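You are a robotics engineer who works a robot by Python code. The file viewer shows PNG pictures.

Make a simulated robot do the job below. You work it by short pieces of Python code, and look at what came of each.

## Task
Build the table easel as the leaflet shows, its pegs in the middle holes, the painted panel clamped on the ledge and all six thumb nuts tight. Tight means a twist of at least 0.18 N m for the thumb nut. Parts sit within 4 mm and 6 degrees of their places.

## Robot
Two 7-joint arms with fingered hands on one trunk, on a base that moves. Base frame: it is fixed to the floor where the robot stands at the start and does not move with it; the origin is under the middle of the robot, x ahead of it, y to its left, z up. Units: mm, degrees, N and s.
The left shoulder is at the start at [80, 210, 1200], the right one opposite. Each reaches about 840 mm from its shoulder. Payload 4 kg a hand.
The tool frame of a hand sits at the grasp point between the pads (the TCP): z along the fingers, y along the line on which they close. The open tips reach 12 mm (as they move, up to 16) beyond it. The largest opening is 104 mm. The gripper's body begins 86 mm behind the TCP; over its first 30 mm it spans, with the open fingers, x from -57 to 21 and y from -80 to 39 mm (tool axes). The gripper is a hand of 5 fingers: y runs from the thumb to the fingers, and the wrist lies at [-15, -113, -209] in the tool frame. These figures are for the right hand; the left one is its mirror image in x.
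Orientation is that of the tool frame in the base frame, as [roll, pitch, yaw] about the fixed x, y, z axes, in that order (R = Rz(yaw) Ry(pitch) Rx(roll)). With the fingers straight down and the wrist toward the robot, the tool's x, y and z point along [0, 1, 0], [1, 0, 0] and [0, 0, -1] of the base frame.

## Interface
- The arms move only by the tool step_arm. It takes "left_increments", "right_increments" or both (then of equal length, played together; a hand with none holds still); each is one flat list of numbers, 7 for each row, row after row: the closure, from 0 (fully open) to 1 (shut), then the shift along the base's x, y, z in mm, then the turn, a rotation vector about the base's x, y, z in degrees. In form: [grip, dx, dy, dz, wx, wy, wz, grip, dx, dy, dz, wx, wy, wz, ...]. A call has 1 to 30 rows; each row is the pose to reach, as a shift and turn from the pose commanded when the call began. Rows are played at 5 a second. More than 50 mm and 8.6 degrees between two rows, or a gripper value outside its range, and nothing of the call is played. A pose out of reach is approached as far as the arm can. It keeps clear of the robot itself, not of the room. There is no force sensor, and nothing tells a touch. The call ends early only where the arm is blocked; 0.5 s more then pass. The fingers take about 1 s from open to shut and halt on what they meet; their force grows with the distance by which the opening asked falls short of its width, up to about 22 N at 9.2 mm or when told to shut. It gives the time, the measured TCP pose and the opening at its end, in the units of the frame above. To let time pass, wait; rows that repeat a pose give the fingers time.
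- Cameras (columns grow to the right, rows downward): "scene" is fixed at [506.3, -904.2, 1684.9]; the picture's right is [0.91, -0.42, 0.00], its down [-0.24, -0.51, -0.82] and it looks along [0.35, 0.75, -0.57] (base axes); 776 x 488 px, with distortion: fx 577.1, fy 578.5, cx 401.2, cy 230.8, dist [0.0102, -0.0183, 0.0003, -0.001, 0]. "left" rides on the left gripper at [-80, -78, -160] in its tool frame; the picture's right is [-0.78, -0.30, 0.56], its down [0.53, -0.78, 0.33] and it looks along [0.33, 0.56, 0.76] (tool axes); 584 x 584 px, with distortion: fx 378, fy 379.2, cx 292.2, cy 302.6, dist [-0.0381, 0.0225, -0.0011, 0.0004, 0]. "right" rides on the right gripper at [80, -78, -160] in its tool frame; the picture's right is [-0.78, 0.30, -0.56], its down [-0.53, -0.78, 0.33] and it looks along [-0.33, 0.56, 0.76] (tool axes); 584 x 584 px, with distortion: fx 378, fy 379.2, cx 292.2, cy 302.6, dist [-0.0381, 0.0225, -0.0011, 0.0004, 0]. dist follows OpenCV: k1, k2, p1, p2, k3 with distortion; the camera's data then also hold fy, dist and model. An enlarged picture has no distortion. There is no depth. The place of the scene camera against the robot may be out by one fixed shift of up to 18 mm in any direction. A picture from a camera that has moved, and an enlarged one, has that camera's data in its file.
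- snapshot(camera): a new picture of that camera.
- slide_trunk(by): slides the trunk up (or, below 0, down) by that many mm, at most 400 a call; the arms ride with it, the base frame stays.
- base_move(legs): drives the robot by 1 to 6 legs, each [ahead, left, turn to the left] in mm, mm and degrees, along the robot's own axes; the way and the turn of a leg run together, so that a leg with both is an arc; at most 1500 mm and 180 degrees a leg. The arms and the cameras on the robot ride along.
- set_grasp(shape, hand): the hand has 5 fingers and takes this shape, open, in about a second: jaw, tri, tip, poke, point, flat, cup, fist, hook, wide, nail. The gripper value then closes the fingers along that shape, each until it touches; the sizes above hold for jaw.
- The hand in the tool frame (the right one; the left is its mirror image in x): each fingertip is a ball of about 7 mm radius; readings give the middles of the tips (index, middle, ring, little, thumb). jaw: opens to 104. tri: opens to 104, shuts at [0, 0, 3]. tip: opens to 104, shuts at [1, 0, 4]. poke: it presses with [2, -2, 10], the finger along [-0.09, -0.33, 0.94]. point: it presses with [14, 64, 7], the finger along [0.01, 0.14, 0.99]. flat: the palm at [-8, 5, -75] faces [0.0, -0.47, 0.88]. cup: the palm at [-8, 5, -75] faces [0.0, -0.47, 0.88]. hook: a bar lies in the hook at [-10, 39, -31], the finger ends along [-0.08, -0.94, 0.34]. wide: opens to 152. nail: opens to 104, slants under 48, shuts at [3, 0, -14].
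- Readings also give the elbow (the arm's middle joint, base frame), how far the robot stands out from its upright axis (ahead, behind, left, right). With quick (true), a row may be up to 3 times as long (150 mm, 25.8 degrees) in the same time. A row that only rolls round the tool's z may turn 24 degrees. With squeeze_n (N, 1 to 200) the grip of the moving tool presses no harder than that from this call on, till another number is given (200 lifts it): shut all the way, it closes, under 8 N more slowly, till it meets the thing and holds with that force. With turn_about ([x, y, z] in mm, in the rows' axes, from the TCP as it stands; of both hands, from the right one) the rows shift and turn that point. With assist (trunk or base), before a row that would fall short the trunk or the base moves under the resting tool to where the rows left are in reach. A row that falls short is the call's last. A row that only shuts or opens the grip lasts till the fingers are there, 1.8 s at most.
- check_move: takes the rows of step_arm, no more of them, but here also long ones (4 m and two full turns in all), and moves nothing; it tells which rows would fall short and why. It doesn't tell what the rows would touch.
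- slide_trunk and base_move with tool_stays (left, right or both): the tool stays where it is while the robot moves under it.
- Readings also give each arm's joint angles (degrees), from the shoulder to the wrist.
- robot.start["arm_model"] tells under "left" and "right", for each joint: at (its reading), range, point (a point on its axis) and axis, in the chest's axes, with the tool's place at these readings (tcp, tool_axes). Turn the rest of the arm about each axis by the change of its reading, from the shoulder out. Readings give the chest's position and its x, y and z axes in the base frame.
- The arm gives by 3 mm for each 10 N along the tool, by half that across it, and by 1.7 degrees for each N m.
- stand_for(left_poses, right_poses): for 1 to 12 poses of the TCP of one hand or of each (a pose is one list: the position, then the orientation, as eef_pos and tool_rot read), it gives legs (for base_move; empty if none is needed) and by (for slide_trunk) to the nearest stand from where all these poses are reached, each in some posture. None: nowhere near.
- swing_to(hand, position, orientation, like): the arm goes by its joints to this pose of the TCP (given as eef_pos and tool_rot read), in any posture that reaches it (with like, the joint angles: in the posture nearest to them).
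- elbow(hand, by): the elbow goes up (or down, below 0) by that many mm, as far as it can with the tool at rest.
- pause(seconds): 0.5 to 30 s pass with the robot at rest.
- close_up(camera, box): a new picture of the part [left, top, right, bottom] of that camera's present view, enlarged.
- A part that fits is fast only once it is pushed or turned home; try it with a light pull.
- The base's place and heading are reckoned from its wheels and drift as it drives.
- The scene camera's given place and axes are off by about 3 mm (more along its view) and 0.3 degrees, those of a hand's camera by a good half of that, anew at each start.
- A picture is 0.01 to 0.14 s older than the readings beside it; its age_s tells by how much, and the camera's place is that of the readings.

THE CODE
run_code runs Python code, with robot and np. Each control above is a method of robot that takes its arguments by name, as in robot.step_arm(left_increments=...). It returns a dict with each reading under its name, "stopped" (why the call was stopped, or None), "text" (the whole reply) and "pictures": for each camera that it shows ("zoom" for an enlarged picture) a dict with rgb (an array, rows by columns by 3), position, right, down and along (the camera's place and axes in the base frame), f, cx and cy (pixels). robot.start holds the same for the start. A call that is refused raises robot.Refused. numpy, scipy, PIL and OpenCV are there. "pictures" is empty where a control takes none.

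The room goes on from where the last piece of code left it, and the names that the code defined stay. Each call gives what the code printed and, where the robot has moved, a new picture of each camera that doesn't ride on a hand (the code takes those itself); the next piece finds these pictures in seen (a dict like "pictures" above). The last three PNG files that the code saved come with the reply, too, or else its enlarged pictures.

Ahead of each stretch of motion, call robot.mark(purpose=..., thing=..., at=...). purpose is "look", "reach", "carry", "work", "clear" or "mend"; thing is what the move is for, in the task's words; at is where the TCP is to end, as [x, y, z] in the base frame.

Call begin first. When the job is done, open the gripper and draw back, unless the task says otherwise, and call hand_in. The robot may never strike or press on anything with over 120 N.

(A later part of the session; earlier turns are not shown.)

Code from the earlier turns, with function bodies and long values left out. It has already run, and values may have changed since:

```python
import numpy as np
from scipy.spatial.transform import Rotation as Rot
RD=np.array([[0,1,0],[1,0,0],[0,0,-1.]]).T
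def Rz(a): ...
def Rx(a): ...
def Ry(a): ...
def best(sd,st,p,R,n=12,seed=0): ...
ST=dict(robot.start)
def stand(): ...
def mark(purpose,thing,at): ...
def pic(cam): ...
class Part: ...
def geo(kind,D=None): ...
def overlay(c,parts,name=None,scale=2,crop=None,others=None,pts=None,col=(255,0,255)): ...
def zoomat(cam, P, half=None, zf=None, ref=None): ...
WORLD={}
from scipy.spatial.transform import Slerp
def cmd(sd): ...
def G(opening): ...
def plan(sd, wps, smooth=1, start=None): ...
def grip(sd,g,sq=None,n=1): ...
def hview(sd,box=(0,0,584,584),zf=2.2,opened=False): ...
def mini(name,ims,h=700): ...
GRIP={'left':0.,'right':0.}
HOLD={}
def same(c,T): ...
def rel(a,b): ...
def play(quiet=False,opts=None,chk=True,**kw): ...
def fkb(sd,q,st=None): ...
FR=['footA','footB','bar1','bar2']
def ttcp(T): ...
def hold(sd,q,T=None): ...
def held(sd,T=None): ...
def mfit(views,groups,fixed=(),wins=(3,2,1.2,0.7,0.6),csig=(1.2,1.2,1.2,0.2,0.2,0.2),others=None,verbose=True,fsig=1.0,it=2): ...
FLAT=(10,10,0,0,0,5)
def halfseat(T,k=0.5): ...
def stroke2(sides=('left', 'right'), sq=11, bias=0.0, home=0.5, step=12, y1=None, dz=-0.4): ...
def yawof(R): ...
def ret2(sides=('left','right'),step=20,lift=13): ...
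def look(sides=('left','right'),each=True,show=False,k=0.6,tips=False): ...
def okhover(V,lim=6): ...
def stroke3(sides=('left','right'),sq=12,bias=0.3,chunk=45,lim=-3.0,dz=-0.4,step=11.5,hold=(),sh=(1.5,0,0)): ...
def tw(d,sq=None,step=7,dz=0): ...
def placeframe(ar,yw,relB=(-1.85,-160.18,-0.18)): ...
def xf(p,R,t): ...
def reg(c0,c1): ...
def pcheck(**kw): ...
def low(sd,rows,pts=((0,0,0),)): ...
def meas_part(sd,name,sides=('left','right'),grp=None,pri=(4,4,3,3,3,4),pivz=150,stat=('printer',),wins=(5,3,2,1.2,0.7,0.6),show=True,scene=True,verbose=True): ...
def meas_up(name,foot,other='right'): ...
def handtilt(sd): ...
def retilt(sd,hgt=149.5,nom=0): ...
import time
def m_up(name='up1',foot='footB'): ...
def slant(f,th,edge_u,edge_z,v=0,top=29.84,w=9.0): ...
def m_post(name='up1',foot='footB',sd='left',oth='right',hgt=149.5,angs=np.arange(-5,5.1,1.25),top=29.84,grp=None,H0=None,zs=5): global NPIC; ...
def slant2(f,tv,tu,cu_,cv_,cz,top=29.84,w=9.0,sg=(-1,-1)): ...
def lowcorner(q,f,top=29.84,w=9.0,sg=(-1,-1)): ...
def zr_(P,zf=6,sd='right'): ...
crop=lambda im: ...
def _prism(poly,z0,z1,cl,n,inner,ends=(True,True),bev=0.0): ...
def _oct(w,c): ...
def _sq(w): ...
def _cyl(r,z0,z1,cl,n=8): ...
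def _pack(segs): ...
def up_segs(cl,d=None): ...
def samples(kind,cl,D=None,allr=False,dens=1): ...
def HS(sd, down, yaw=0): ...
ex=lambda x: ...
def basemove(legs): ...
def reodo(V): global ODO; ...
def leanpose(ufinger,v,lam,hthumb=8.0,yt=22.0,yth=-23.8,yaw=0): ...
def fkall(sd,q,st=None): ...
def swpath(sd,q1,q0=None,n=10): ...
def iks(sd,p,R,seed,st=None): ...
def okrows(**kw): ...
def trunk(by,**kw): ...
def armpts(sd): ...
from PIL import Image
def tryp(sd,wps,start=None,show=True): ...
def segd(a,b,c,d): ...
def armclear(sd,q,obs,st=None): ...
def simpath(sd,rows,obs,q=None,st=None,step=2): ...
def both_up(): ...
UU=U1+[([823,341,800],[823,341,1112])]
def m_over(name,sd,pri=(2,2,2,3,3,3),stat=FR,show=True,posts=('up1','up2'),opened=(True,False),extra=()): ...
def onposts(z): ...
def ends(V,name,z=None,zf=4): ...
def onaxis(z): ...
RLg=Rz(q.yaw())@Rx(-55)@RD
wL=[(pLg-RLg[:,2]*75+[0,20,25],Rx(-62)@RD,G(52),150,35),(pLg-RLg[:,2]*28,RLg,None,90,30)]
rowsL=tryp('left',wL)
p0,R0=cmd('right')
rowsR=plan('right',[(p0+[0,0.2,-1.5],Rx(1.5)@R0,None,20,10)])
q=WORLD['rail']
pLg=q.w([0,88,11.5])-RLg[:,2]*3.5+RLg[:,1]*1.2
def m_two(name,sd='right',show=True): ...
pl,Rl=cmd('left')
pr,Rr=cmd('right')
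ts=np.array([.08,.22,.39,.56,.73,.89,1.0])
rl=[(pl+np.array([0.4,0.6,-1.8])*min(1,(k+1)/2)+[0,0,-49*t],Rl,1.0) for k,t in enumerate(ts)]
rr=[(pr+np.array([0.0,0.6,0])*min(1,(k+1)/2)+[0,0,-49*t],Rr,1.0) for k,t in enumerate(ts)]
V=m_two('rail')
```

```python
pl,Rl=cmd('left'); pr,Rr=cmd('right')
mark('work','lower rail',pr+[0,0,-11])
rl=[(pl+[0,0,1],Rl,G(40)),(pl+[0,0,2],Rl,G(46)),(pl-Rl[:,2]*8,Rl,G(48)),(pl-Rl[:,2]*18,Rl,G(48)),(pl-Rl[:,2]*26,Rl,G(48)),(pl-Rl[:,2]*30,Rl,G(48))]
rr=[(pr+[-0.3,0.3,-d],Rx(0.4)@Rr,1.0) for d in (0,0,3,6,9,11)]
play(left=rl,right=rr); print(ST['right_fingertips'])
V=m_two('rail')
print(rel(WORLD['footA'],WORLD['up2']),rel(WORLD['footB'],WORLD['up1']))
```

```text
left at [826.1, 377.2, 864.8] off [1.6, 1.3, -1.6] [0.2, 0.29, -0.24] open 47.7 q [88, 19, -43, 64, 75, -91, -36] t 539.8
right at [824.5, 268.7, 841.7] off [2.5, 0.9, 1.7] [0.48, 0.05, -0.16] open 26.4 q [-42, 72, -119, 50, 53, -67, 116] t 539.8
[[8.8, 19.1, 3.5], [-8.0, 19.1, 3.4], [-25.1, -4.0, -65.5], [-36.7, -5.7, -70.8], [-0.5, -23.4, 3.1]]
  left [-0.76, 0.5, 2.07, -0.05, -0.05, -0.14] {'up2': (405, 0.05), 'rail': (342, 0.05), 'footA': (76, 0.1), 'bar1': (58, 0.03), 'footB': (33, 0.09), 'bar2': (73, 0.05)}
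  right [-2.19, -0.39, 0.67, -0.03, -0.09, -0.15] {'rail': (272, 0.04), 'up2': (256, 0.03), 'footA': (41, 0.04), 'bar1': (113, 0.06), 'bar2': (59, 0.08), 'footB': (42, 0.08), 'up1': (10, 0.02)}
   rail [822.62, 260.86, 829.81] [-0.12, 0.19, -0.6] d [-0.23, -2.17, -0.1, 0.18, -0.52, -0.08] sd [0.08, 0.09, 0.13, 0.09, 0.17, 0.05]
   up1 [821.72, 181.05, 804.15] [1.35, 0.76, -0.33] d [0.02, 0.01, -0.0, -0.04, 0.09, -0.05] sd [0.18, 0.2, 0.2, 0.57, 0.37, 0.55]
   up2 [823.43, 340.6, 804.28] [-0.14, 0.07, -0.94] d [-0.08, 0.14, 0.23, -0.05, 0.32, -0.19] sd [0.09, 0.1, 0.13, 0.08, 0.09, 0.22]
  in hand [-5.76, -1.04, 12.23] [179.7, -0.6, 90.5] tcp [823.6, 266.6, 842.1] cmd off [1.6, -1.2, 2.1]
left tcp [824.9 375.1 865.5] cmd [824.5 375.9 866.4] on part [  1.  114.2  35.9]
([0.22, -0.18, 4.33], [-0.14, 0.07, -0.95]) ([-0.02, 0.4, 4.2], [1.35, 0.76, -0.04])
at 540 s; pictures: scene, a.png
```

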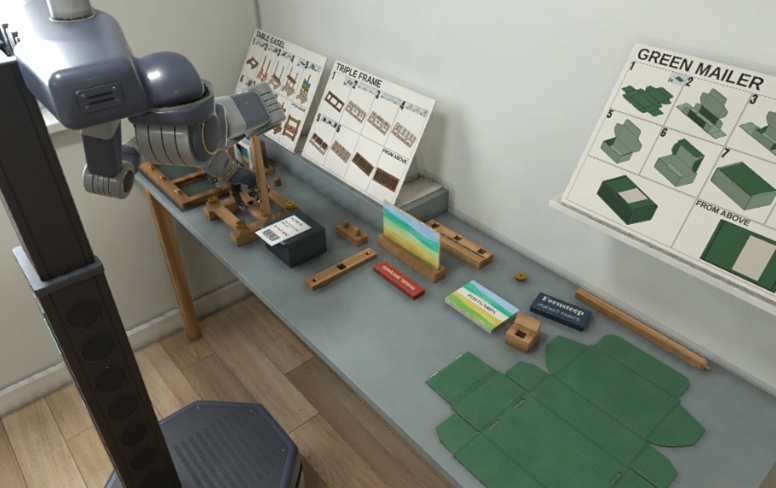

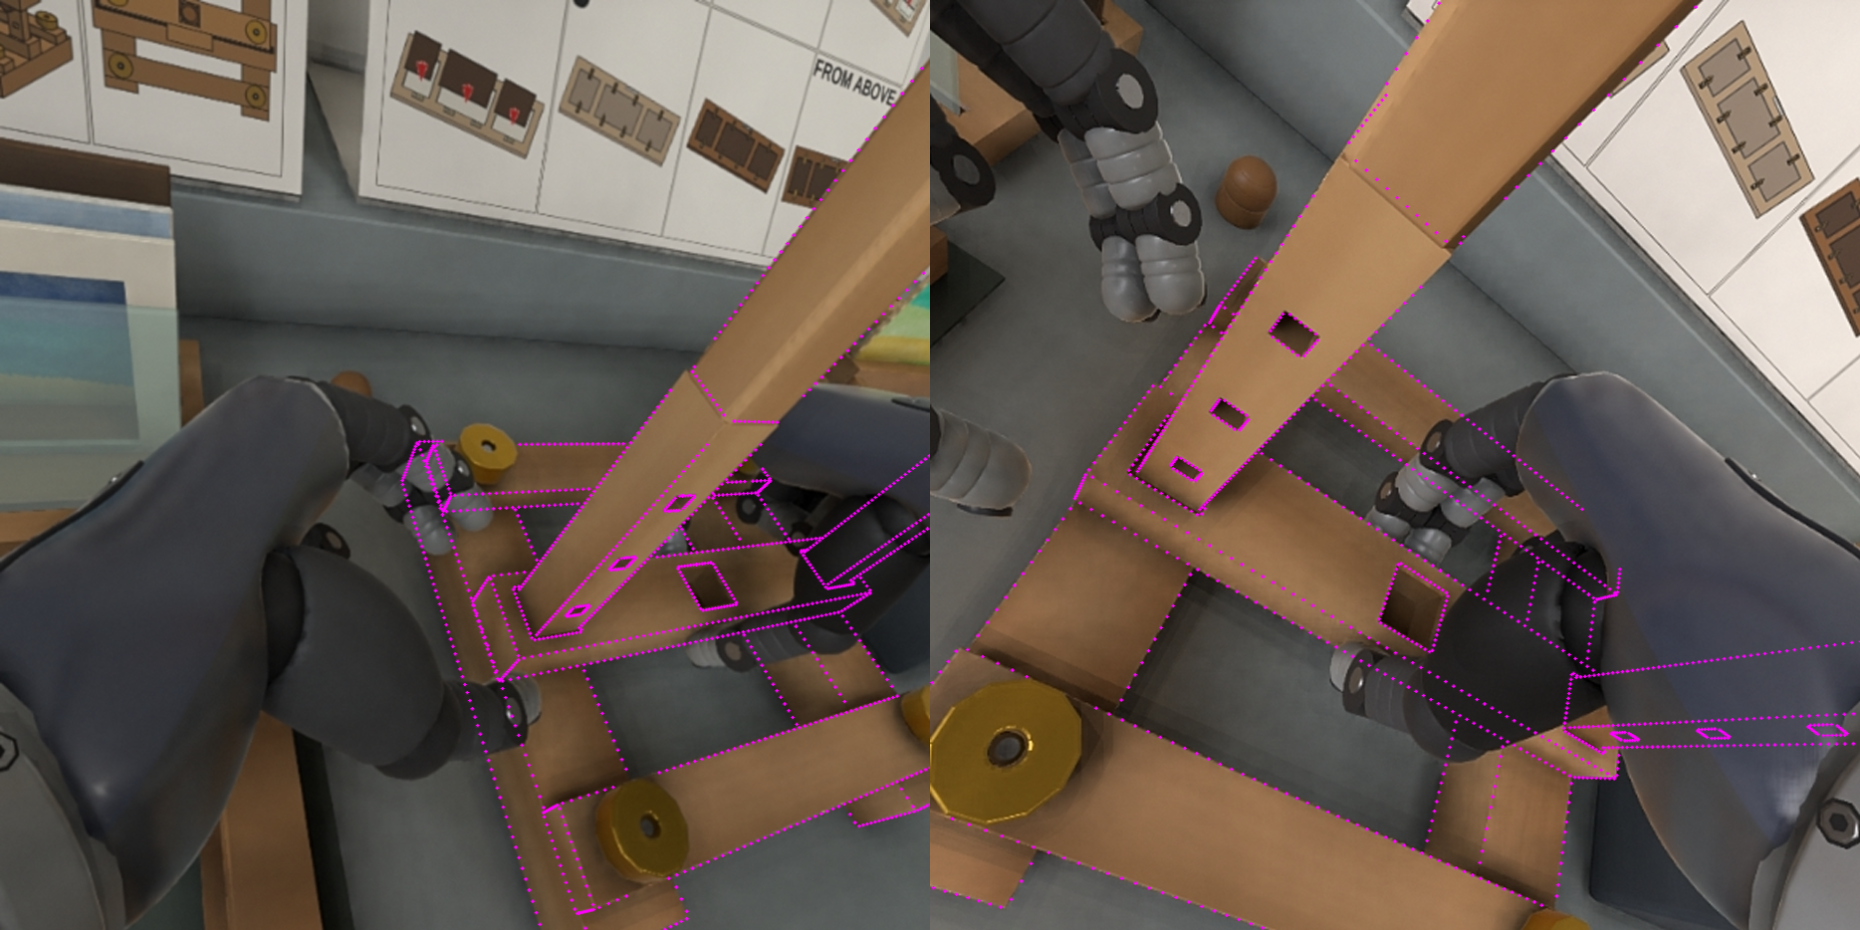

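```python
WORLD['up1']=Part('up1','up',WORLD['footB'].w([0,0,4.0]),yaw=-0.3)
def handpts(sd,opening=15):
    o=opening/2+7; S=[]
    def cap(a,b,r0,r1,n):
        for t in np.linspace(0,1,n): S.append(np.r_[np.array(a)*(1-t)+np.array(b)*t,r0*(1-t)+r1*t])
    for x in(8.5,-9): cap([x,o-1,4],[x,o+14,-20],7,8.5,4); cap([x,o+14,-20],[x*1.2,o+22,-50],8.5,10,4); cap([x*1.2,o+22,-50],[x*1.3,25,-95],10,12,4)
    cap([0,-o-1,3],[0,-o-16,-25],7.5,9,4); cap([0,-o-16,-25],[0,-45,-60],9,16,4); cap([0,-45,-60],[0,-50,-100],16,21,3)
    cap([-25,-4,-62],[-28,28,-52],7,9,3); cap([-37,-6,-68],[-46,20,-60],7,9,3); cap([-28,28,-52],[-30,25,-95],9,11,3); cap([-46,20,-60],[-46,18,-100],9,11,3)
    for x in(-42,-18,6):
        for y,z in((20,-100),(-5,-112),(-35,-125),(-60,-125)): S.append(np.array([x,y,z,16.]))
    cap([-15,-55,-150],[-15,-113,-209],36,48,4); S.append(np.array([80,-78,-160,28.])); cap([30,-75,-170],[70,-78,-165],12,12,3)
    S=np.array(S)
    if sd=='left': S[:,0]*=-1
    return S
def boxd(P,lo,hi): return np.linalg.norm(np.maximum(0,np.maximum(np.array(lo)-P,P-np.array(hi))),axis=1)
FIXB={'table':([670,-1200,700],[1252,800,800]),'shelf':([1046,-70,800],[1252,800,869]),'wall':([1252,-1500,0],[1400,900,2500]),'label':([738,20,866],[800,100,880]),'pframe':([690,424,800],[874,800,826]),'rack':([880,455,800],[1010,800,930])}
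def obsd(P,skip=()):
    out={}
    for k,(lo,hi) in FIXB.items():
        if k not in skip: out[k]=boxd(P,lo,hi)
    out['leaf']=np.where((P[:,1]>-75)&(P[:,2]>869)&(P[:,2]<1230),(1060+0.55*(P[:,2]-869)-P[:,0])*0.87,999)
    for n,q in WORLD.items():
        if n in skip: continue
        L=(P-q.p)@q.R
        if q.kind=='up': d=np.minimum(boxd(L,[-9,-9,0],[9,9,279.5]),boxd(L,[-3,-3,0],[3,3,308.5]))
        elif q.kind=='nut': d=boxd(L,[-12,-12,0],[12,12,13.6])
        elif q.kind=='peg': d=boxd(L,[-7,-7,0],[7,7,21.7])
        elif q.kind=='fin': d=boxd(L,[-11,-11,0],[11,11,32])
        else: d=np.min([boxd(L,lo,hi) for lo,hi in geo(q.kind)['box']],0)
        out[n]=d
    return out
def hclear(sd,p,R,opening=15,skip=(),tips=True,S=None):
    S=handpts(sd,opening) if S is None else S
    if not tips: S=S[S[:,2]<-12]
    P=S[:,:3]@R.T+p; o=obsd(P,skip); k=min(o,key=lambda k:(o[k]-S[:,3]).min()); return round(float((o[k]-S[:,3]).min()),1),k
RG=np.array(robot.start['arm_model']['right']['range']); RGL=np.array(robot.start['arm_model']['left']['range']); print(RG.tolist())
print(best('right',stand(),*cmd('right'))[:2])
def pegtool(Rp,pp,al,lam,phi,h=12.5):
    # tool pose holding a peg whose frame is (pp,Rp)
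    R=Rp@Rz(phi)@RD@Ry(al)@Rx(lam); return pp+Rp[:,2]*h-R@np.array([0,-1.5,3.7]),R
RPI=Ry(-90)
print(RPI[:,2], hclear('right',*cmd('right'),opening=30,skip=('rail',)))
```

```text
[[-107.0, 107.0], [-66.0, 124.0], [-147.0, 147.0], [2.0, 147.0], [-164.0, 164.0], [-115.0, 115.0], [-172.0, 172.0]]
[(np.float64(38.655668065745346), array([-55.42,  38.68, -24.88,  48.78, -21.66, -76.34,  80.07])), (np.float64(37.53478647861478), array([-50.55,  40.53, -36.62,  48.78, -14.48, -77.47,  83.6 ]))]
[-1. -0.  0.] (20.3, 'up1')
at 540 s; pictures: none, as the robot has not moved
```

```python
t0=time.time()
holes={'B':WORLD['up1'].w([-9.03,0,91.3]),'A':WORLD['up2'].w([-9.03,0,91.3])}
S_={sd:handpts(sd,15) for sd in('left','right')}
cand={}
for sd in('right','left'):
    for hn,hp in holes.items():
        L=[]
        for al in(-45,-30,-15,0,15,30,45):
            for lam in(-20,0,20):
                for phi in range(0,360,15):
                    p,R=pegtool(RPI,hp,al,lam,phi)
                    c=hclear(sd,p,R,S=S_[sd],tips=False,skip=('peg1','peg2'))
                    if c[0]>8: L.append((al,lam,phi,c,p,R))
        cand[sd,hn]=L; print(sd,hn,len(L),round(time.time()-t0))
```

```text
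right B 151 0
right A 172 1
left B 151 1
left A 171 2
at 540 s; pictures: none, as the robot has not moved
```

```python
t0=time.time(); st=stand(); res={}
for (sd,hn),L in cand.items():
    out=[]
    for al,lam,phi,c,p,R in L:
        wr=p+R@[-15 if sd=='right' else 15,-113,-209]
        sh=np.array([st[0]+80,st[1]+(210 if sd=='left' else -210),st[3]])
        d=np.linalg.norm(wr-sh)
        if d>585 or d<200: continue
        b=best(sd,st,p,R,n=3)
        if b and b[0][0]>10: out.append((round(float(b[0][0])),al,lam,phi,c,wr.round().tolist(),b[0][1].round().astype(int).tolist(),fkb(sd,b[0][1])[2][3].round().tolist()))
    out.sort(key=lambda a:-a[0]); res[sd,hn]=out
    print(sd,hn,len(out),round(time.time()-t0))
    for o in out[:14]: print('  ',o)
```

```text
right B 69 6
   (60, 15, 0, 60, (18.5, 'label'), [599.0, 49.0, 900.0], [-40, -6, -27, 71, 43, 42, -98], [490.0, -212.0, 1003.0])
   (59, 15, 0, 45, (17.8, 'nut1'), [599.0, 53.0, 866.0], [-26, -2, -42, 61, 37, 56, -79], [502.0, -198.0, 1001.0])
   (55, 30, 20, 30, (10.0, 'up1'), [602.0, 50.0, 934.0], [-52, -7, -16, 79, 63, 38, -85], [492.0, -221.0, 1004.0])
   (54, 15, 20, 45, (14.9, 'up1'), [574.0, 104.0, 926.0], [-40, 3, -42, 70, 80, 61, -111], [530.0, -184.0, 1000.0])
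   (54, 30, 20, 0, (10.5, 'up1'), [602.0, 49.0, 863.0], [-51, -2, -18, 61, 43, 61, -38], [507.0, -201.0, 1001.0])
   (53, 30, 20, 15, (9.9, 'up1'), [602.0, 45.0, 898.0], [-54, -6, -14, 71, 49, 48, -58], [496.0, -217.0, 1003.0])
   (52, 30, 20, 45, (11.2, 'up1'), [602.0, 65.0, 966.0], [-48, -6, -21, 84, 86, 36, -120], [494.0, -214.0, 1003.0])
   (51, 30, 0, 60, (17.8, 'label'), [624.0, 24.0, 943.0], [-56, -10, -6, 83, 48, 20, -95], [483.0, -234.0, 1008.0])
   (50, 0, -20, 105, (15.9, 'nut1'), [638.0, 13.0, 956.0], [-52, -11, -5, 87, 23, 2, -122], [476.0, -235.0, 1009.0])
   (50, 15, -20, 105, (20.4, 'up1'), [648.0, 24.0, 996.0], [-1, -14, -44, 93, 24, -17, -122], [436.0, -190.0, 1012.0])
   (50, 30, -20, 105, (19.2, 'up1'), [668.0, 34.0, 1032.0], [15, -11, -60, 97, 13, -32, -98], [449.0, -173.0, 1008.0])
   (50, 45, -20, 105, (17.6, 'up1'), [696.0, 42.0, 1062.0], [0, 1, -52, 97, 12, -45, -72], [514.0, -190.0, 1000.0])
   (49, 15, 20, 30, (13.3, 'up1'), [574.0, 99.0, 906.0], [-39, 3, -44, 66, 73, 66, -91], [531.0, -184.0, 1000.0])
   (45, 45, 0, 60, (15.1, 'up1'), [660.0, 4.0, 979.0], [-62, -11, 8, 91, 44, -2, -81], [483.0, -238.0, 1009.0])
right A 62 8
   (62, 45, -20, 75, (20.1, 'up2'), [698.0, 137.0, 970.0], [-35, 17, -36, 64, 27, 2, -61], [589.0, -141.0, 1009.0])
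   (57, 30, -20, 75, (20.8, 'up2'), [669.0, 145.0, 940.0], [-26, 24, -66, 59, 73, 25, -104], [631.0, -142.0, 1022.0])
   (54, 45, 0, 45, (14.5, 'up2'), [662.0, 148.0, 931.0], [-36, 20, -48, 56, 62, 30, -73], [601.0, -135.0, 1013.0])
   (51, 45, -20, 60, (10.5, 'label'), [698.0, 125.0, 915.0], [-27, 20, -53, 53, 25, 28, -45], [611.0, -146.0, 1015.0])
   (44, 30, 20, 30, (10.1, 'up2'), [603.0, 211.0, 934.0], [-48, 36, -74, 46, 116, 67, -86], [651.0, -61.0, 1054.0])
   (41, 45, 0, 60, (15.2, 'up2'), [662.0, 164.0, 979.0], [-47, 18, -30, 64, 105, 19, -131], [581.0, -125.0, 1010.0])
   (37, 30, 20, 45, (11.3, 'up2'), [603.0, 225.0, 966.0], [-47, 38, -72, 50, 127, 64, -108], [658.0, -56.0, 1060.0])
   (32, 15, -20, 90, (21.4, 'up2'), [650.0, 163.0, 952.0], [-75, 16, 9, 59, 55, 11, -133], [535.0, -110.0, 1007.0])
   (29, 30, 0, 75, (23.8, 'up2'), [625.0, 202.0, 982.0], [-41, 30, -61, 59, 122, 45, -143], [640.0, -93.0, 1036.0])
   (28, 30, 20, 60, (15.7, 'up2'), [603.0, 247.0, 994.0], [-52, 39, -63, 50, 136, 63, -131], [649.0, -42.0, 1062.0])
   (27, 15, 0, 75, (26.2, 'up2'), [600.0, 215.0, 934.0], [75, -32, -120, 45, 19, 32, -113], [465.0, -31.0, 1042.0])
   (27, 15, 0, 90, (26.0, 'up2'), [600.0, 229.0, 965.0], [71, -38, -111, 49, 32, 23, -145], [446.0, -12.0, 1058.0])
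   (26, 30, -20, 150, (12.6, 'up2'), [669.0, 333.0, 1096.0], [-81, 55, 27, 32, -46, -64, -68], [548.0, 59.0, 1112.0])
   (24, 30, 0, 60, (21.1, 'up2'), [625.0, 185.0, 943.0], [74, -26, -123, 54, 16, 21, -85], [472.0, -61.0, 1026.0])
left B 106 16
   (37, 15, 20, 75, (23.4, 'up1'), [566.0, 138.0, 932.0], [-51, -29, -7, 92, 90, 77, 6], [422.0, 375.0, 1048.0])
   (37, 30, 20, 75, (20.9, 'up1'), [587.0, 122.0, 989.0], [-41, -29, -11, 103, 105, 74, -15], [406.0, 356.0, 1046.0])
   (35, 30, 0, 120, (16.8, 'nut1'), [609.0, 131.0, 1032.0], [-34, -29, -11, 112, 126, 70, 2], [393.0, 340.0, 1046.0])
   (35, 45, 20, 75, (18.4, 'up1'), [621.0, 109.0, 1039.0], [-32, -23, -15, 110, 120, 80, -37], [410.0, 323.0, 1032.0])
   (34, 15, 20, 60, (19.1, 'up1'), [566.0, 129.0, 920.0], [-50, -27, -8, 89, 86, 81, -6], [428.0, 367.0, 1042.0])
   (34, 15, 20, 90, (14.2, 'bar2'), [566.0, 149.0, 942.0], [-52, -32, -6, 96, 94, 71, 18], [418.0, 384.0, 1055.0])
   (34, 30, 0, 105, (22.0, 'nut1'), [609.0, 97.0, 1014.0], [-32, -23, -18, 105, 115, 81, -3], [412.0, 324.0, 1032.0])
   (33, 30, 20, 90, (24.6, 'up1'), [587.0, 149.0, 1001.0], [-43, -33, -6, 108, 112, 65, -6], [394.0, 372.0, 1060.0])
   (32, 0, 20, 330, (8.5, 'nut1'), [562.0, 210.0, 875.0], [-67, -34, 4, 81, 56, 75, -68], [451.0, 416.0, 1063.0])
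   (32, 30, 20, 60, (16.0, 'up1'), [587.0, 100.0, 971.0], [-41, -24, -15, 97, 98, 83, -24], [420.0, 342.0, 1035.0])
   (31, 0, 20, 75, (11.4, 'bar2'), [562.0, 154.0, 872.0], [-59, -26, -3, 78, 79, 84, 24], [448.0, 376.0, 1040.0])
   (31, 45, 0, 105, (19.8, 'up1'), [639.0, 109.0, 1059.0], [-26, -21, -16, 112, 130, 84, -26], [415.0, 307.0, 1026.0])
   (31, 45, 20, 90, (22.7, 'up1'), [621.0, 149.0, 1053.0], [-36, -29, -5, 116, 132, 69, -33], [392.0, 343.0, 1048.0])
   (30, 0, 20, 315, (12.1, 'nut1'), [562.0, 214.0, 883.0], [-67, -36, 5, 84, 56, 70, -83], [449.0, 422.0, 1068.0])
left A 103 23
   (37, -45, 20, 285, (12.9, 'up2'), [644.0, 418.0, 1060.0], [-22, -29, 53, 108, 74, -66, -129], [372.0, 291.0, 1044.0])
   (35, -45, 0, 255, (19.9, 'up2'), [662.0, 407.0, 1080.0], [-30, -29, 56, 111, 64, -71, -137], [380.0, 310.0, 1044.0])
   (35, 15, -20, 120, (14.2, 'nut2'), [642.0, 201.0, 1008.0], [-35, -31, 7, 108, 125, 75, 11], [381.0, 343.0, 1054.0])
   (35, 45, 0, 75, (18.8, 'up2'), [641.0, 197.0, 1002.0], [-36, -31, 7, 107, 114, 78, -32], [384.0, 345.0, 1053.0])
   (34, 30, -20, 105, (19.1, 'up2'), [654.0, 187.0, 1007.0], [-32, -27, 4, 107, 120, 81, -10], [391.0, 327.0, 1043.0])
   (32, 15, -20, 105, (10.9, 'nut2'), [642.0, 177.0, 968.0], [-36, -27, 3, 99, 111, 83, 12], [399.0, 337.0, 1042.0])
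   (32, 45, -20, 105, (17.6, 'up2'), [677.0, 196.0, 1042.0], [-27, -24, 6, 111, 129, 83, -34], [398.0, 309.0, 1034.0])
   (31, -45, -20, 225, (12.3, 'up2'), [698.0, 378.0, 1109.0], [-53, -35, 64, 114, 52, -74, -129], [402.0, 381.0, 1061.0])
   (31, 15, 0, 75, (15.2, 'nut2'), [593.0, 223.0, 906.0], [-53, -35, 8, 89, 93, 82, 15], [407.0, 396.0, 1067.0])
   (31, 30, 0, 75, (24.1, 'up2'), [610.0, 209.0, 957.0], [-44, -35, 7, 100, 103, 77, -8], [386.0, 377.0, 1067.0])
   (31, 45, 0, 90, (21.6, 'up2'), [641.0, 229.0, 1035.0], [-37, -35, 14, 115, 131, 69, -33], [370.0, 357.0, 1066.0])
   (30, 30, 0, 60, (21.4, 'up2'), [610.0, 198.0, 921.0], [-46, -31, 6, 91, 94, 85, -11], [403.0, 369.0, 1054.0])
   (30, 30, 20, 15, (10.2, 'up2'), [588.0, 230.0, 892.0], [-54, -35, 9, 85, 81, 85, -36], [410.0, 398.0, 1067.0])
   (29, 45, -20, 120, (14.8, 'up2'), [677.0, 239.0, 1074.0], [-20, -26, 12, 118, -33, -76, 137], [384.0, 295.0, 1038.0])
at 540 s; pictures: none, as the robot has not moved
```

```python
for n in('peg1','peg2'): WORLD[n].p[2]=821.6
st=stand()
for n in('peg1','peg2'):
    for al,lam in((30,0),(35,-8),(45,0)):
        print(n,al,lam,end=': ')
        for psi in(0,20,40,60,80):
            p,R=pegtool(np.eye(3),WORLD[n].p,al,lam,psi,13.5); b=best('right',st,p,R,n=3)
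            print(psi,hclear('right',p,R,opening=28,tips=False,skip=(n,)),round(float(b[0][0])) if b else None,end=' | ')
        print()
for al,lam,phi in((30,0,60),(30,0,50),(35,-8,60),(35,-8,70),(45,0,50)):
    for hn in 'AB':
        p,R=pegtool(RPI,holes[hn],al,lam,phi,13.5); b=best('right',st,p,R,n=4)
        cam=p+R@[80,-78,-160]
        print(al,lam,phi,hn,hclear('right',p,R,tips=False),round(float(b[0][0])),b[0][1].round().tolist(),'cam',cam.round())
```

```text
peg1 30 0: 0 (11.7, 'panel') 41 | 20 (4.7, 'panel') 53 | 40 (-8.8, 'panel') 37 | 60 (-8.5, 'panel') 24 | 80 (-6.2, 'shelf') None | 
peg1 35 -8: 0 (18.3, 'peg2') 35 | 20 (0.8, 'panel') 54 | 40 (-2.5, 'panel') 37 | 60 (-23.4, 'panel') 22 | 80 (-8.4, 'shelf') None | 
peg1 45 0: 0 (7.7, 'panel') 63 | 20 (-5.7, 'panel') 40 | 40 (-26.5, 'panel') 29 | 60 (-19.0, 'leaf') None | 80 (-26.5, 'leaf') None | 
peg2 30 0: 0 (-0.0, 'panel') 64 | 20 (-16.0, 'panel') 44 | 40 (-15.5, 'panel') 33 | 60 (-10.5, 'panel') 25 | 80 (-18.6, 'panel') None | 
peg2 35 -8: 0 (2.7, 'panel') 69 | 20 (-9.9, 'panel') 42 | 40 (-16.0, 'panel') 32 | 60 (-23.4, 'panel') 22 | 80 (-19.3, 'panel') None | 
peg2 45 0: 0 (-4.2, 'panel') 40 | 20 (-16.0, 'panel') 34 | 40 (-26.6, 'panel') 28 | 60 (-19.1, 'leaf') None | 80 (-23.7, 'leaf') None | 
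30 0 60 A (22.1, 'up2') 25 [74.0, -26.0, -122.0, 54.0, 16.0, 21.0, -85.0] cam [619. 268. 868.]
30 0 60 B (18.1, 'label') 52 [-55.0, -10.0, -6.0, 83.0, 48.0, 20.0, -95.0] cam [617. 108. 868.]
30 0 50 A (21.3, 'up2') 22 [77.0, -25.0, -125.0, 48.0, 5.0, 33.0, -67.0] cam [619. 274. 856.]
30 0 50 B (9.5, 'label') 47 [-60.0, -9.0, -2.0, 78.0, 32.0, 31.0, -71.0] cam [617. 114. 856.]
35 -8 60 A (22.8, 'up2') 54 [-28.0, 29.0, -77.0, 56.0, 91.0, 41.0, -98.0] cam [631. 245. 865.]
35 -8 60 B (7.9, 'label') 30 [-77.0, -12.0, 17.0, 82.0, 15.0, 19.0, -56.0] cam [629.  85. 864.]
35 -8 70 A (23.7, 'up2') 45 [-39.0, 21.0, -48.0, 61.0, 97.0, 26.0, -127.0] cam [631. 241. 882.]
35 -8 70 B (19.0, 'label') 40 [-67.0, -11.0, 9.0, 88.0, 36.0, 5.0, -85.0] cam [629.  81. 882.]
45 0 50 A (15.6, 'up2') 58 [-41.0, 18.0, -39.0, 60.0, 69.0, 23.0, -87.0] cam [629. 244. 892.]
45 0 50 B (12.5, 'label') 20 [-87.0, -13.0, 27.0, 85.0, 18.0, 14.0, -44.0] cam [627.  84. 891.]
at 540 s; pictures: none, as the robot has not moved
```

```python
for n in('peg1','peg2'):
    for al,lam in((32,-5),):
        print(n,al,lam,end=': ')
        for psi in(-60,-45,-30,-15,0):
            p,R=pegtool(np.eye(3),WORLD[n].p,al,lam,psi,13.5); b=best('right',st,p,R,n=3)
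            print(psi,hclear('right',p,R,opening=28,tips=False,skip=(n,)),round(float(b[0][0])) if b else None,end=' | ')
        print()
AL,LAM=33,-5
p0,R0=cmd('right')
def pickw(n,psi):
    p,R=pegtool(np.eye(3),WORLD[n].p,AL,LAM,psi,13.5); return p,R
pk,Rk=pickw('peg1',-15)
wOut=[(p0+[0,0,3],R0,G(44),60),(p0+[0,-2,40],R0,G(44),120),([818,262,1090],R0,G(40),230),([835,225,1150],R0,G(34),230),([900,110,1110],Rz(-5)@RD@Ry(12),G(30),230),(pk+[-8,-5,120],Rk,G(28),230),(pk+[0,0,36],Rk,G(28),130)]
rowsO=tryp('right',wOut)
def pathclear(sd,rows,opening=15,skip=(),step=1,tips=True):
    cs=[hclear(sd,p,R,opening=opening,skip=skip,tips=tips) for p,R,g in rows[::step]]; return cs
print(pathclear('right',rowsO,40,('rail',)))
q=simpath('right',rowsO,UU,step=3)
for phi in(60,70):
    pi_,Ri_=pegtool(RPI,holes['A']+[-32,0,0],AL,LAM,phi,13.5)
    sl=Slerp([0,1],Rot.from_matrix([Rk,Ri_]))
    wC=[(pk,Rk,None,100),(pk+[0,0,40],Rk,1,60),([915,45,950],sl(0.2).as_matrix(),1,200,40),([800,95,975],sl(0.65).as_matrix(),1,200,40),([765,230,935],sl(0.95).as_matrix(),1,200,40),(pi_,Ri_,1,150,40),(pi_+[32,0,0],Ri_,1,150,40)]
    rows=tryp('right',wOut+wC); rowsC=plan('right',wC,start=rowsO[-1]); print(pathclear('right',rowsC,15,('peg1',)))
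    simpath('right',rowsC,UU,q=q.copy(),step=3)
```

```text
peg1 32 -5: -60 (1.6, 'peg2') 30 | -45 (2.0, 'peg2') 30 | -30 (8.3, 'peg2') 22 | -15 (17.4, 'peg2') 26 | 0 (18.6, 'panel') 37 | 
peg2 32 -5: -60 (18.0, 'peg1') 33 | -45 (16.7, 'printer') 28 | -30 (15.5, 'panel') 24 | -15 (7.4, 'panel') 31 | 0 (2.9, 'panel') 69 | 
22 every row is in reach
[(17.6, 'bar2'), (18.4, 'bar2'), (19.9, 'up1'), (18.7, 'up1'), (17.7, 'up1'), (16.9, 'up1'), (19.0, 'up1'), (24.4, 'up1'), (37.2, 'up1'), (50.3, 'up1'), (35.9, 'up1'), (12.7, 'up1'), (35.9, 'up1'), (67.0, 'up1'), (86.2, 'up1'), (99.9, 'up1'), (102.7, 'up1'), (77.3, 'panel'), (56.5, 'panel'), (44.6, 'panel'), (34.1, 'peg1'), (24.3, 'peg1')]
0 [822.0, 268.0, 841.0] q [-42, 72, -119, 49, 53, -67, 115] e 0.0 elb [746.0, 7.0, 1216.0] clear 73
3 [822.0, 266.0, 873.0] q [-40, 76, -118, 55, 54, -70, 115] e 0.0 elb [758.0, -0.0, 1236.0] clear 75
6 [820.0, 264.0, 997.0] q [-34, 90, -112, 69, 62, -81, 111] e 0.0 elb [780.0, -22.0, 1311.0] clear 77
9 [827.0, 242.0, 1122.0] q [-28, 105, -103, 77, 71, -90, 104] e 0.0 elb [786.0, -59.0, 1381.0] clear 94
12 [881.0, 143.0, 1121.0] q [-2, 106, -100, 96, 67, -80, 109] e 0.0 elb [808.0, -187.0, 1388.0] clear 102
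15 [931.0, 67.0, 1034.0] q [17, 93, -111, 105, 39, -63, 127] e 0.0 elb [801.0, -281.0, 1325.0] clear 162
18 [964.0, 26.0, 936.0] q [27, 75, -122, 96, 7, -52, 143] e 0.0 elb [773.0, -322.0, 1231.0] clear 217
21 [969.0, 30.0, 874.0] q [24, 66, -124, 86, -1, -48, 147] e 0.0 elb [767.0, -306.0, 1189.0] clear 215
45 every row is in reach
[(27.0, 'peg2'), (10.1, 'pegblock'), (9.9, 'pegblock'), (21.6, 'pegblock'), (29.9, 'peg2'), (40.8, 'peg2'), (47.5, 'printer'), (54.2, 'printer'), (62.4, 'printer'), (64.1, 'printer'), (66.9, 'printer'), (70.0, 'printer'), (72.3, 'label'), (62.3, 'up1'), (51.7, 'up1'), (29.7, 'up1'), (13.5, 'up1'), (18.9, 'up1'), (38.4, 'up1'), (56.5, 'up1'), (57.1, 'up2'), (39.3, 'up2'), (32.1, 'nut2'), (17.0, 'up2'), (2.6, 'up2')]
0 [969.0, 30.0, 865.0] q [24, 65, -125, 84, -3, -47, 148] e 0.0 elb [766.0, -303.0, 1183.0] clear 216
3 [969.0, 30.0, 857.0] q [24, 64, -125, 83, -4, -47, 148] e 0.0 elb [764.0, -301.0, 1178.0] clear 216
6 [946.0, 36.0, 909.0] q [25, 69, -126, 95, -6, -57, 144] e 0.0 elb [772.0, -308.0, 1205.0] clear 198
9 [891.0, 56.0, 955.0] q [19, 72, -133, 107, -18, -75, 136] e 0.0 elb [789.0, -285.0, 1221.0] clear 152
12 [837.0, 79.0, 967.0] q [9, 70, -142, 110, -29, -90, 125] e 0.0 elb [803.0, -232.0, 1214.0] clear 120
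15 [793.0, 123.0, 967.0] q [-4, 66, -144, 106, -36, -97, 109] e 0.0 elb [802.0, -167.0, 1195.0] clear 103
18 [768.0, 218.0, 939.0] q [-23, 64, -140, 89, -34, -91, 95] e 0.0 elb [781.0, -79.0, 1182.0] clear 104
21 [766.0, 302.0, 911.0] q [-37, 61, -133, 69, -31, -80, 93] e 0.0 elb [745.0, -26.0, 1165.0] clear 123
24 [798.0, 341.0, 898.0] q [-41, 60, -132, 56, -30, -70, 96] e 0.0 elb [731.0, -10.0, 1162.0] clear 78
46 every row is in reach
[(27.2, 'peg2'), (10.5, 'pegblock'), (9.5, 'pegblock'), (21.0, 'pegblock'), (29.4, 'peg2'), (39.2, 'peg2'), (47.1, 'printer'), (52.3, 'printer'), (61.3, 'printer'), (63.5, 'printer'), (66.2, 'printer'), (69.1, 'printer'), (72.2, 'printer'), (64.6, 'up1'), (55.1, 'up1'), (42.8, 'up1'), (23.7, 'up1'), (11.5, 'up1'), (21.9, 'up1'), (39.5, 'up1'), (56.9, 'up1'), (54.2, 'up2'), (37.9, 'up2'), (33.8, 'up2'), (16.8, 'up2'), (2.9, 'up2')]
0 [969.0, 30.0, 865.0] q [24, 65, -125, 84, -3, -47, 148] e 0.0 elb [766.0, -303.0, 1183.0] clear 216
3 [969.0, 30.0, 857.0] q [24, 64, -125, 83, -4, -47, 148] e 0.0 elb [764.0, -301.0, 1178.0] clear 216
6 [949.0, 36.0, 905.0] q [24, 70, -126, 94, -4, -55, 144] e 0.0 elb [773.0, -308.0, 1207.0] clear 200
9 [896.0, 53.0, 954.0] q [19, 75, -132, 107, -13, -71, 135] e 0.0 elb [792.0, -286.0, 1233.0] clear 156
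12 [846.0, 75.0, 965.0] q [9, 74, -140, 111, -22, -85, 124] e 0.0 elb [807.0, -236.0, 1233.0] clear 120
15 [798.0, 104.0, 972.0] q [-3, 73, -144, 112, -26, -95, 110] e 0.0 elb [813.0, -171.0, 1229.0] clear 110
18 [775.0, 191.0, 946.0] q [-22, 71, -142, 98, -23, -91, 95] e 0.0 elb [794.0, -81.0, 1217.0] clear 94
21 [765.0, 276.0, 920.0] q [-35, 69, -138, 80, -19, -80, 87] e 0.0 elb [762.0, -21.0, 1206.0] clear 134
24 [784.0, 341.0, 898.0] q [-44, 66, -134, 61, -17, -68, 87] e 0.0 elb [733.0, 9.0, 1192.0] clear 91
25 [798.0, 341.0, 898.0] q [-43, 67, -135, 60, -18, -66, 88] e 0.0 elb [737.0, 6.0, 1194.0] clear 77
at 540 s; pictures: scene
```

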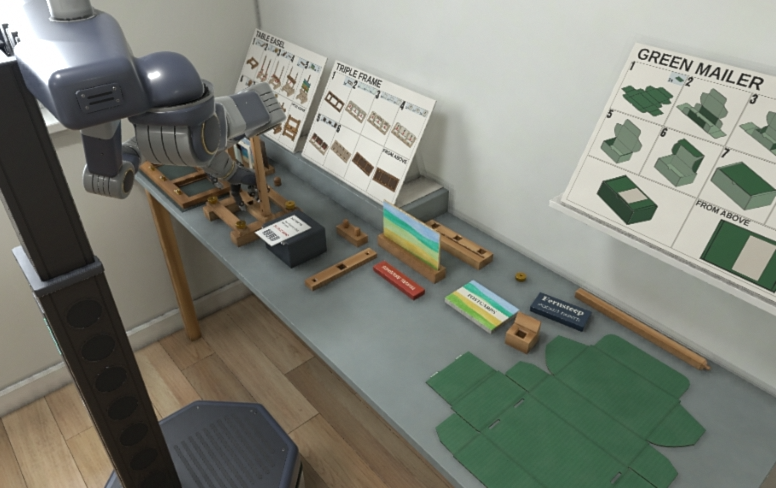

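```python
HOLD.pop('right',None)
pk,Rk=pickw('peg1',-12)
wOut=[(p0+[0,0,3],R0,1.0,60),(p0+[0,0,3],R0,G(44),60),(p0+[0,-2,40],R0,G(44),120),([818,262,1100],R0,G(40),230),([838,228,1165],R0,G(34),230),([905,112,1130],Rz(-5)@RD@Ry(12),G(30),230),(pk+[-8,-5,120],Rk,G(28),230),(pk+[0,0,34],Rk,G(28),130)]
rowsO=tryp('right',wOut); print(min(pathclear('right',rowsO[6:],34,('rail',))))
pl,Rl=cmd('left')
mark('reach','peg',pk)
play(right=rowsO,left=plan('left',[([826,425,905],Rl,G(44),100)]))
print(armpts('right'))
TR=hview('right',opened=True)
VR=mfit([TR],[(['pegblock'],FLAT),(['peg1'],(3,3,1,0,0,0)),(['peg2'],(3,3,1,0,0,0))],fixed=FR+['up1','rail','printer','holder','panel','top'],csig=(2,2,2,.25,.25,.25),wins=(5,3,2,1.2,.7,.6))
c=same(pic('right'),VR[0]); z=same(zoomat('right',np.array([WORLD['peg1'].w([0,0,10])]),zf=4,ref=c),VR[0])
mini('a.png',[overlay(c,[WORLD[n] for n in ['pegblock','peg1','peg2','holder','panel']+FR],scale=1.6),z,overlay(z,[WORLD['peg1']],scale=1)],h=660)
print(ttcp(VR[0])[0],cmd('right')[0])
```

```text
23 every row is in reach
(17.5, 'up1')
right at [972.1, 29.3, 873.4] off [2.6, -0.7, 1.1] [0.21, 0.04, -0.21] open 27.9 q [28, 64, -122, 86, -3, -44, 141] t 544.9
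left at [827.8, 427.1, 903.9] off [1.8, 2.1, -1.1] [0.2, 0.29, -0.24] open 43.8 q [86, 28, -40, 61, 80, -95, -33] t 544.9
(array([ 756.22, -317.22, 1177.1 ]), array([ 818.89,  -61.55, 1031.35]))
  right [-0.44, 0.19, 1.56, 0.08, -0.0, -0.03] {'panel': (41, 0.1), 'pegblock': (64, 0.04), 'peg1': (26, 0.1), 'footB': (9, 0.04), 'bar1': (1, 0.0), 'top': (8, 0.05)}
   pegblock [970.42, 6.47, 799.95] [0.0, 0.0, 0.5] d [1.54, -0.65, 0.0, 0.0, 0.0, 0.42] sd [0.34, 0.2, 0.0, 0.0, 0.0, 0.33]
   peg1 [968.62, 31.51, 821.5] [0.0, 0.0, 0.0] d [-0.23, -0.71, -0.1, 0.0, 0.0, 0.0] sd [0.53, 0.24, 0.98, 0.0, 0.0, 0.0]
   peg2 [968.99, -17.97, 821.6] [0.0, 0.0, 0.0] d [0.0, 0.0, 0.0, 0.0, 0.0, 0.0] sd [3.0, 3.0, 1.0, 0.0, 0.0, 0.0]
[971.65  30.1  871.02] [969.56  29.95 872.3 ]
at 545 s; pictures: scene, a.png
```

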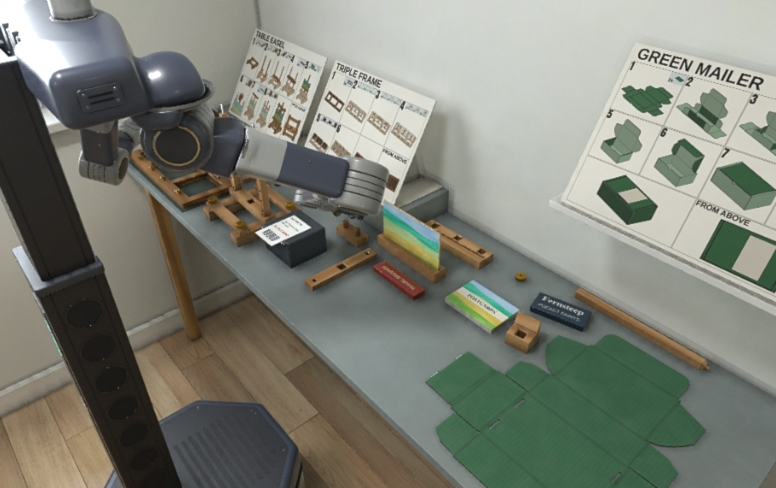

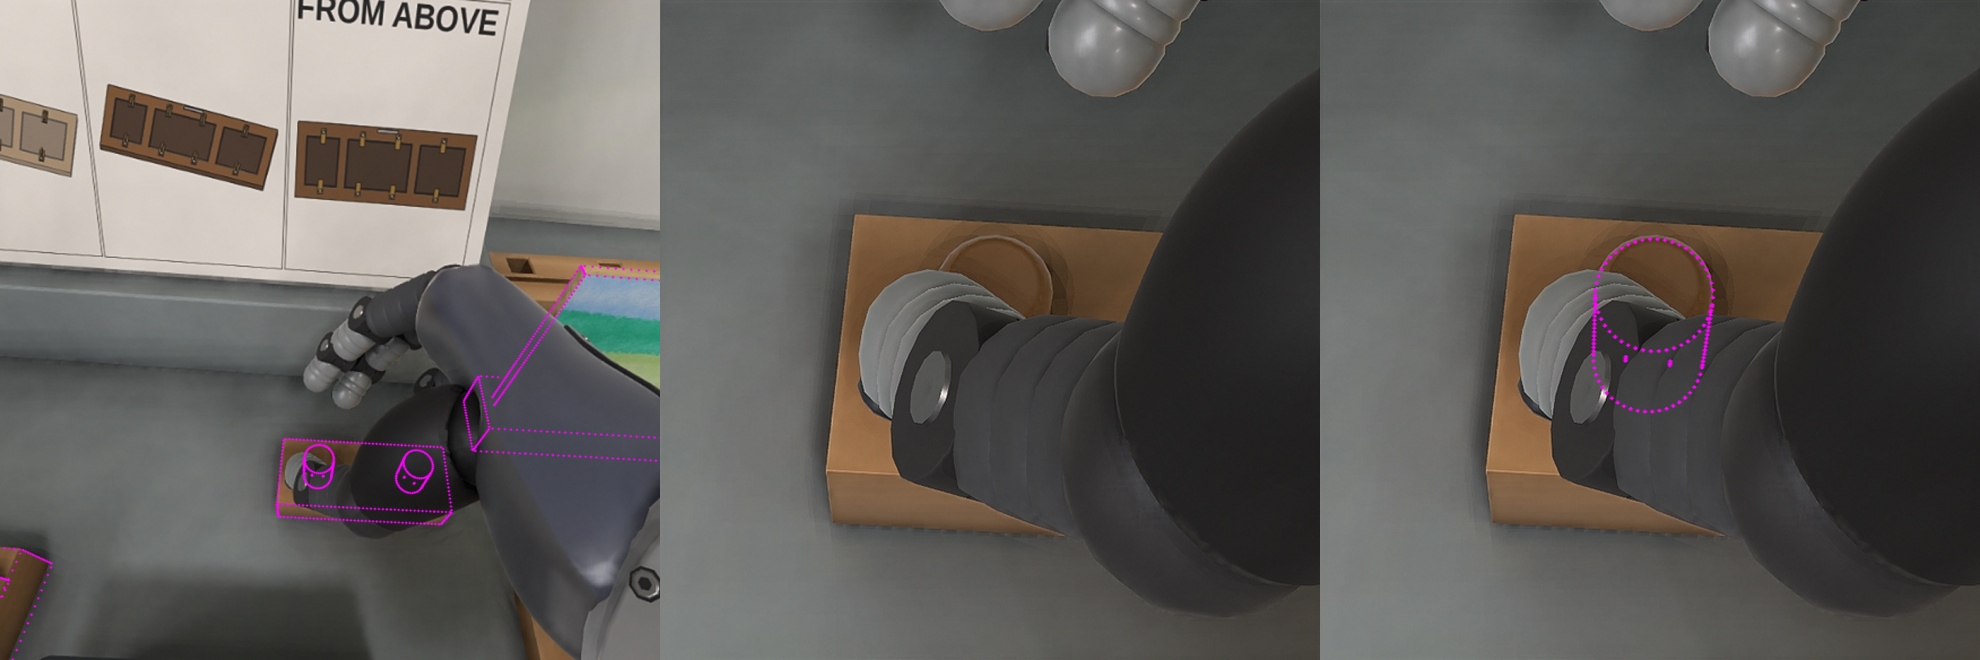

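```python
WORLD['pegblock'].p[:2]=[968.9,6.8]; WORLD['pegblock'].R=Rz(0.1); WORLD['peg1'].p[:]=[968.8,31.7,821.6]
halfseat(VR[0],0.8)
pk,Rk=pickw('peg1',-12)
mark('reach','peg',pk)
play(right=plan('right',[(pk+[0,0,8],Rk,None,70),(pk,Rk,None,30)]))
def m_pegpick(n,pri=(2,2,0.5,0,0,0)):
    TR=hview('right'); c=pic('right'); z=zoomat('right',np.array([WORLD[n].w([0,0,10])]),zf=4,ref=c)
    VR=mfit([TR],[([n],pri)],fixed=FR+['up1','rail','printer','holder','panel','top','pegblock'],csig=(2,2,2,.25,.25,.25),wins=(3,2,1.2,.7,.6))
    c=same(c,VR[0]); z=same(z,VR[0])
    mini('a.png',[overlay(c,[WORLD[k] for k in ['pegblock','peg1','peg2','holder','panel']+FR],scale=1.6),z,overlay(z,[WORLD[n]],scale=1)],h=660)
    p,R=ttcp(VR[0]); tips=np.array(ST['right_fingertips'])[[0,1,4]]@R.T+p
    print('tcp',p.round(1),'cmd',cmd('right')[0].round(1),'tips in peg',((tips-WORLD[n].p)@WORLD[n].R).round(1).tolist())
    return VR
VR=m_pegpick('peg1')
```

```text
right at [971.0, 30.2, 839.1] off [1.4, 0.8, 0.8] [-0.13, -0.14, -0.27] open 27.9 q [29, 56, -121, 80, -9, -42, 140] t 546.3
  right [1.08, 0.32, 1.54, 0.28, -0.19, 0.01] {'panel': (55, 0.15), 'pegblock': (78, 0.06), 'peg1': (73, 0.08), 'printer': (12, 0.06), 'top': (1, 0.04)}
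   peg1 [968.05, 32.07, 821.54] [0.0, 0.0, 0.0] d [-0.75, 0.37, -0.06, 0.0, 0.0, 0.0] sd [0.29, 0.1, 0.47, 0.0, 0.0, 0.0]
tcp [968.8  30.1 837.9] cmd [969.5  29.4 838.3] tips in peg [[24.0, 3.1, 19.3], [21.2, -11.8, 9.9], [-19.7, 5.3, 12.0]]
at 546 s; pictures: scene, a.png
```

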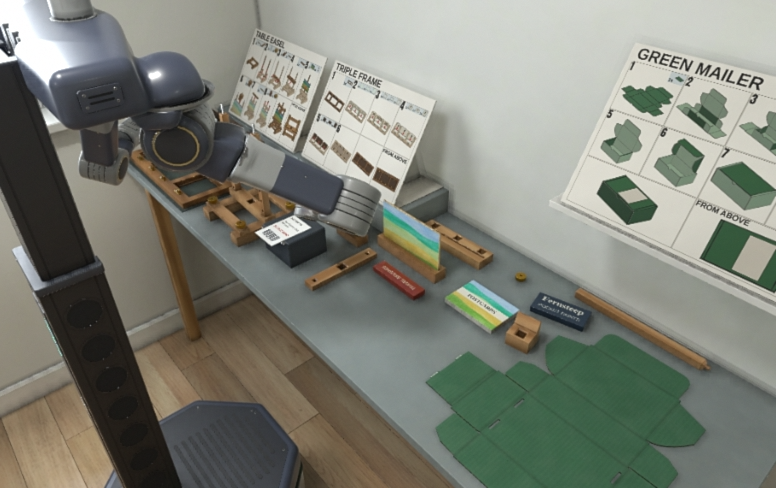

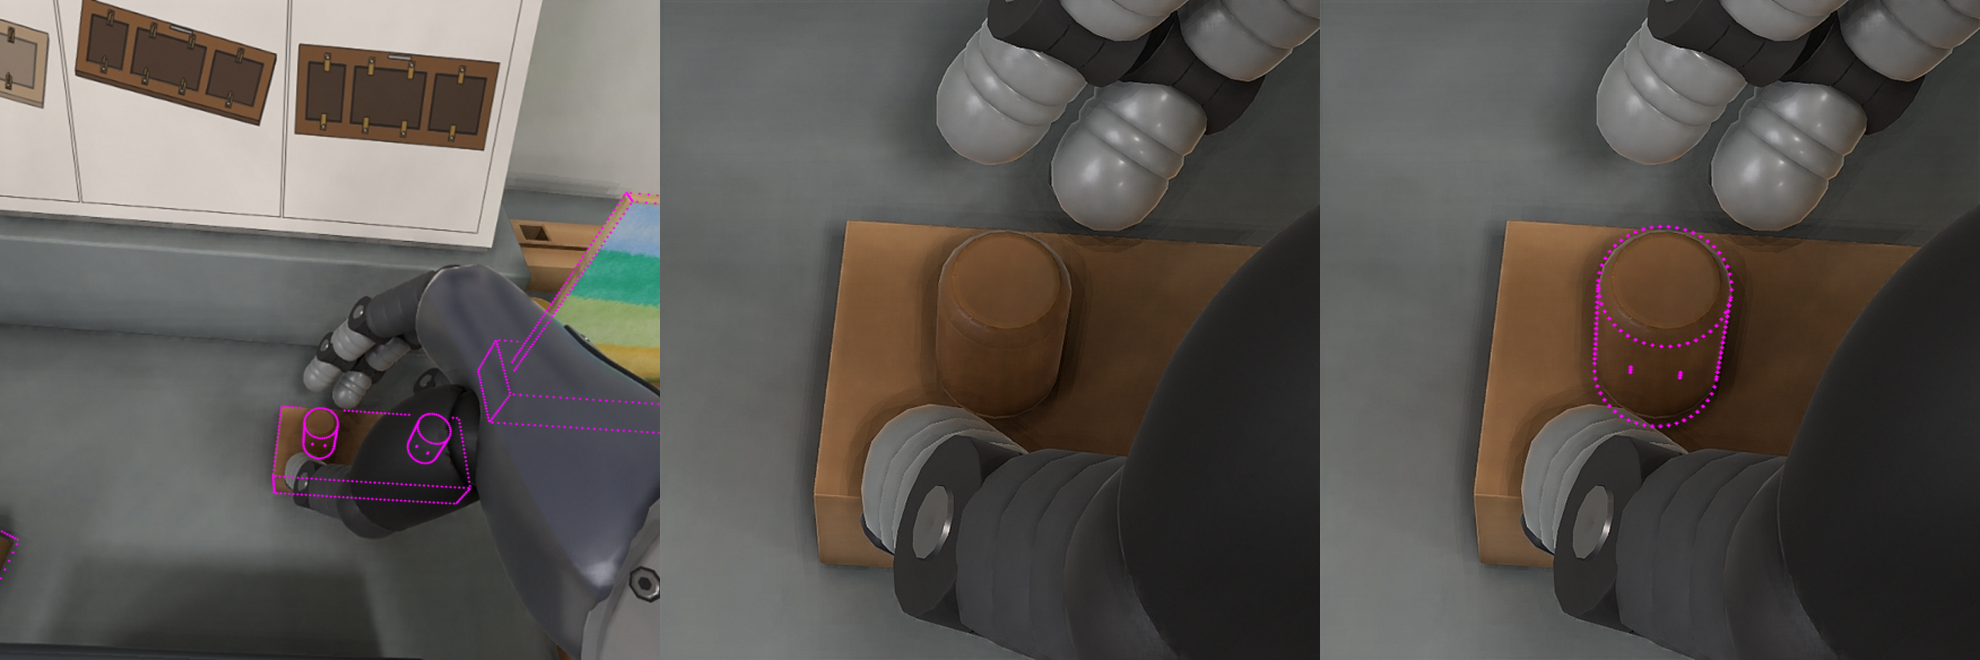

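```python
pr,Rr=cmd('right')
play(True,right=[(pr+[0,0,-1.3],Rr,GRIP['right'])])
grip('right',1.0,10)
VR=m_pegpick('peg1',(1.5,1.5,0.4,2,2,0))
Image.open('a.png').save('b.png')
hold('right',WORLD['peg1'],VR[0])
```

```text
right at [969.5, 29.6, 839.0] off [0.0, 0.2, 2.0] [-0.12, -0.06, -0.22] open 7.1 q [29, 56, -121, 80, -9, -42, 140] t 548.4
  tips [[9.0, 7.0, 3.7], [-9.2, 10.6, 3.6], [-24.9, -6.3, -56.1], [-35.4, -8.3, -62.8], [-0.1, -12.5, 2.9]]
  right [1.66, 0.36, 1.7, 0.44, -0.46, 0.07] {'panel': (63, 0.18), 'pegblock': (76, 0.07), 'peg1': (65, 0.07), 'printer': (17, 0.1)}
   peg1 [967.54, 31.72, 821.53] [2.46, -0.64, -0.01] d [-0.51, -0.35, -0.01, 2.46, -0.64, 0.0] sd [0.55, 0.22, 0.38, 0.76, 1.42, 0.0]
tcp [968.2  30.  838.2] cmd [969.5  29.4 837. ] tips in peg [[9.9, 6.6, 18.5], [10.0, -9.8, 9.8], [-10.7, 3.4, 13.3]]
  in hand [-7.64, -2.22, 14.77] [151.6, -10.7, 79.1] tcp [968.2, 30.0, 838.2] cmd off [-1.3, 0.6, 1.2]
at 548 s; pictures: scene, a.png, b.png
```

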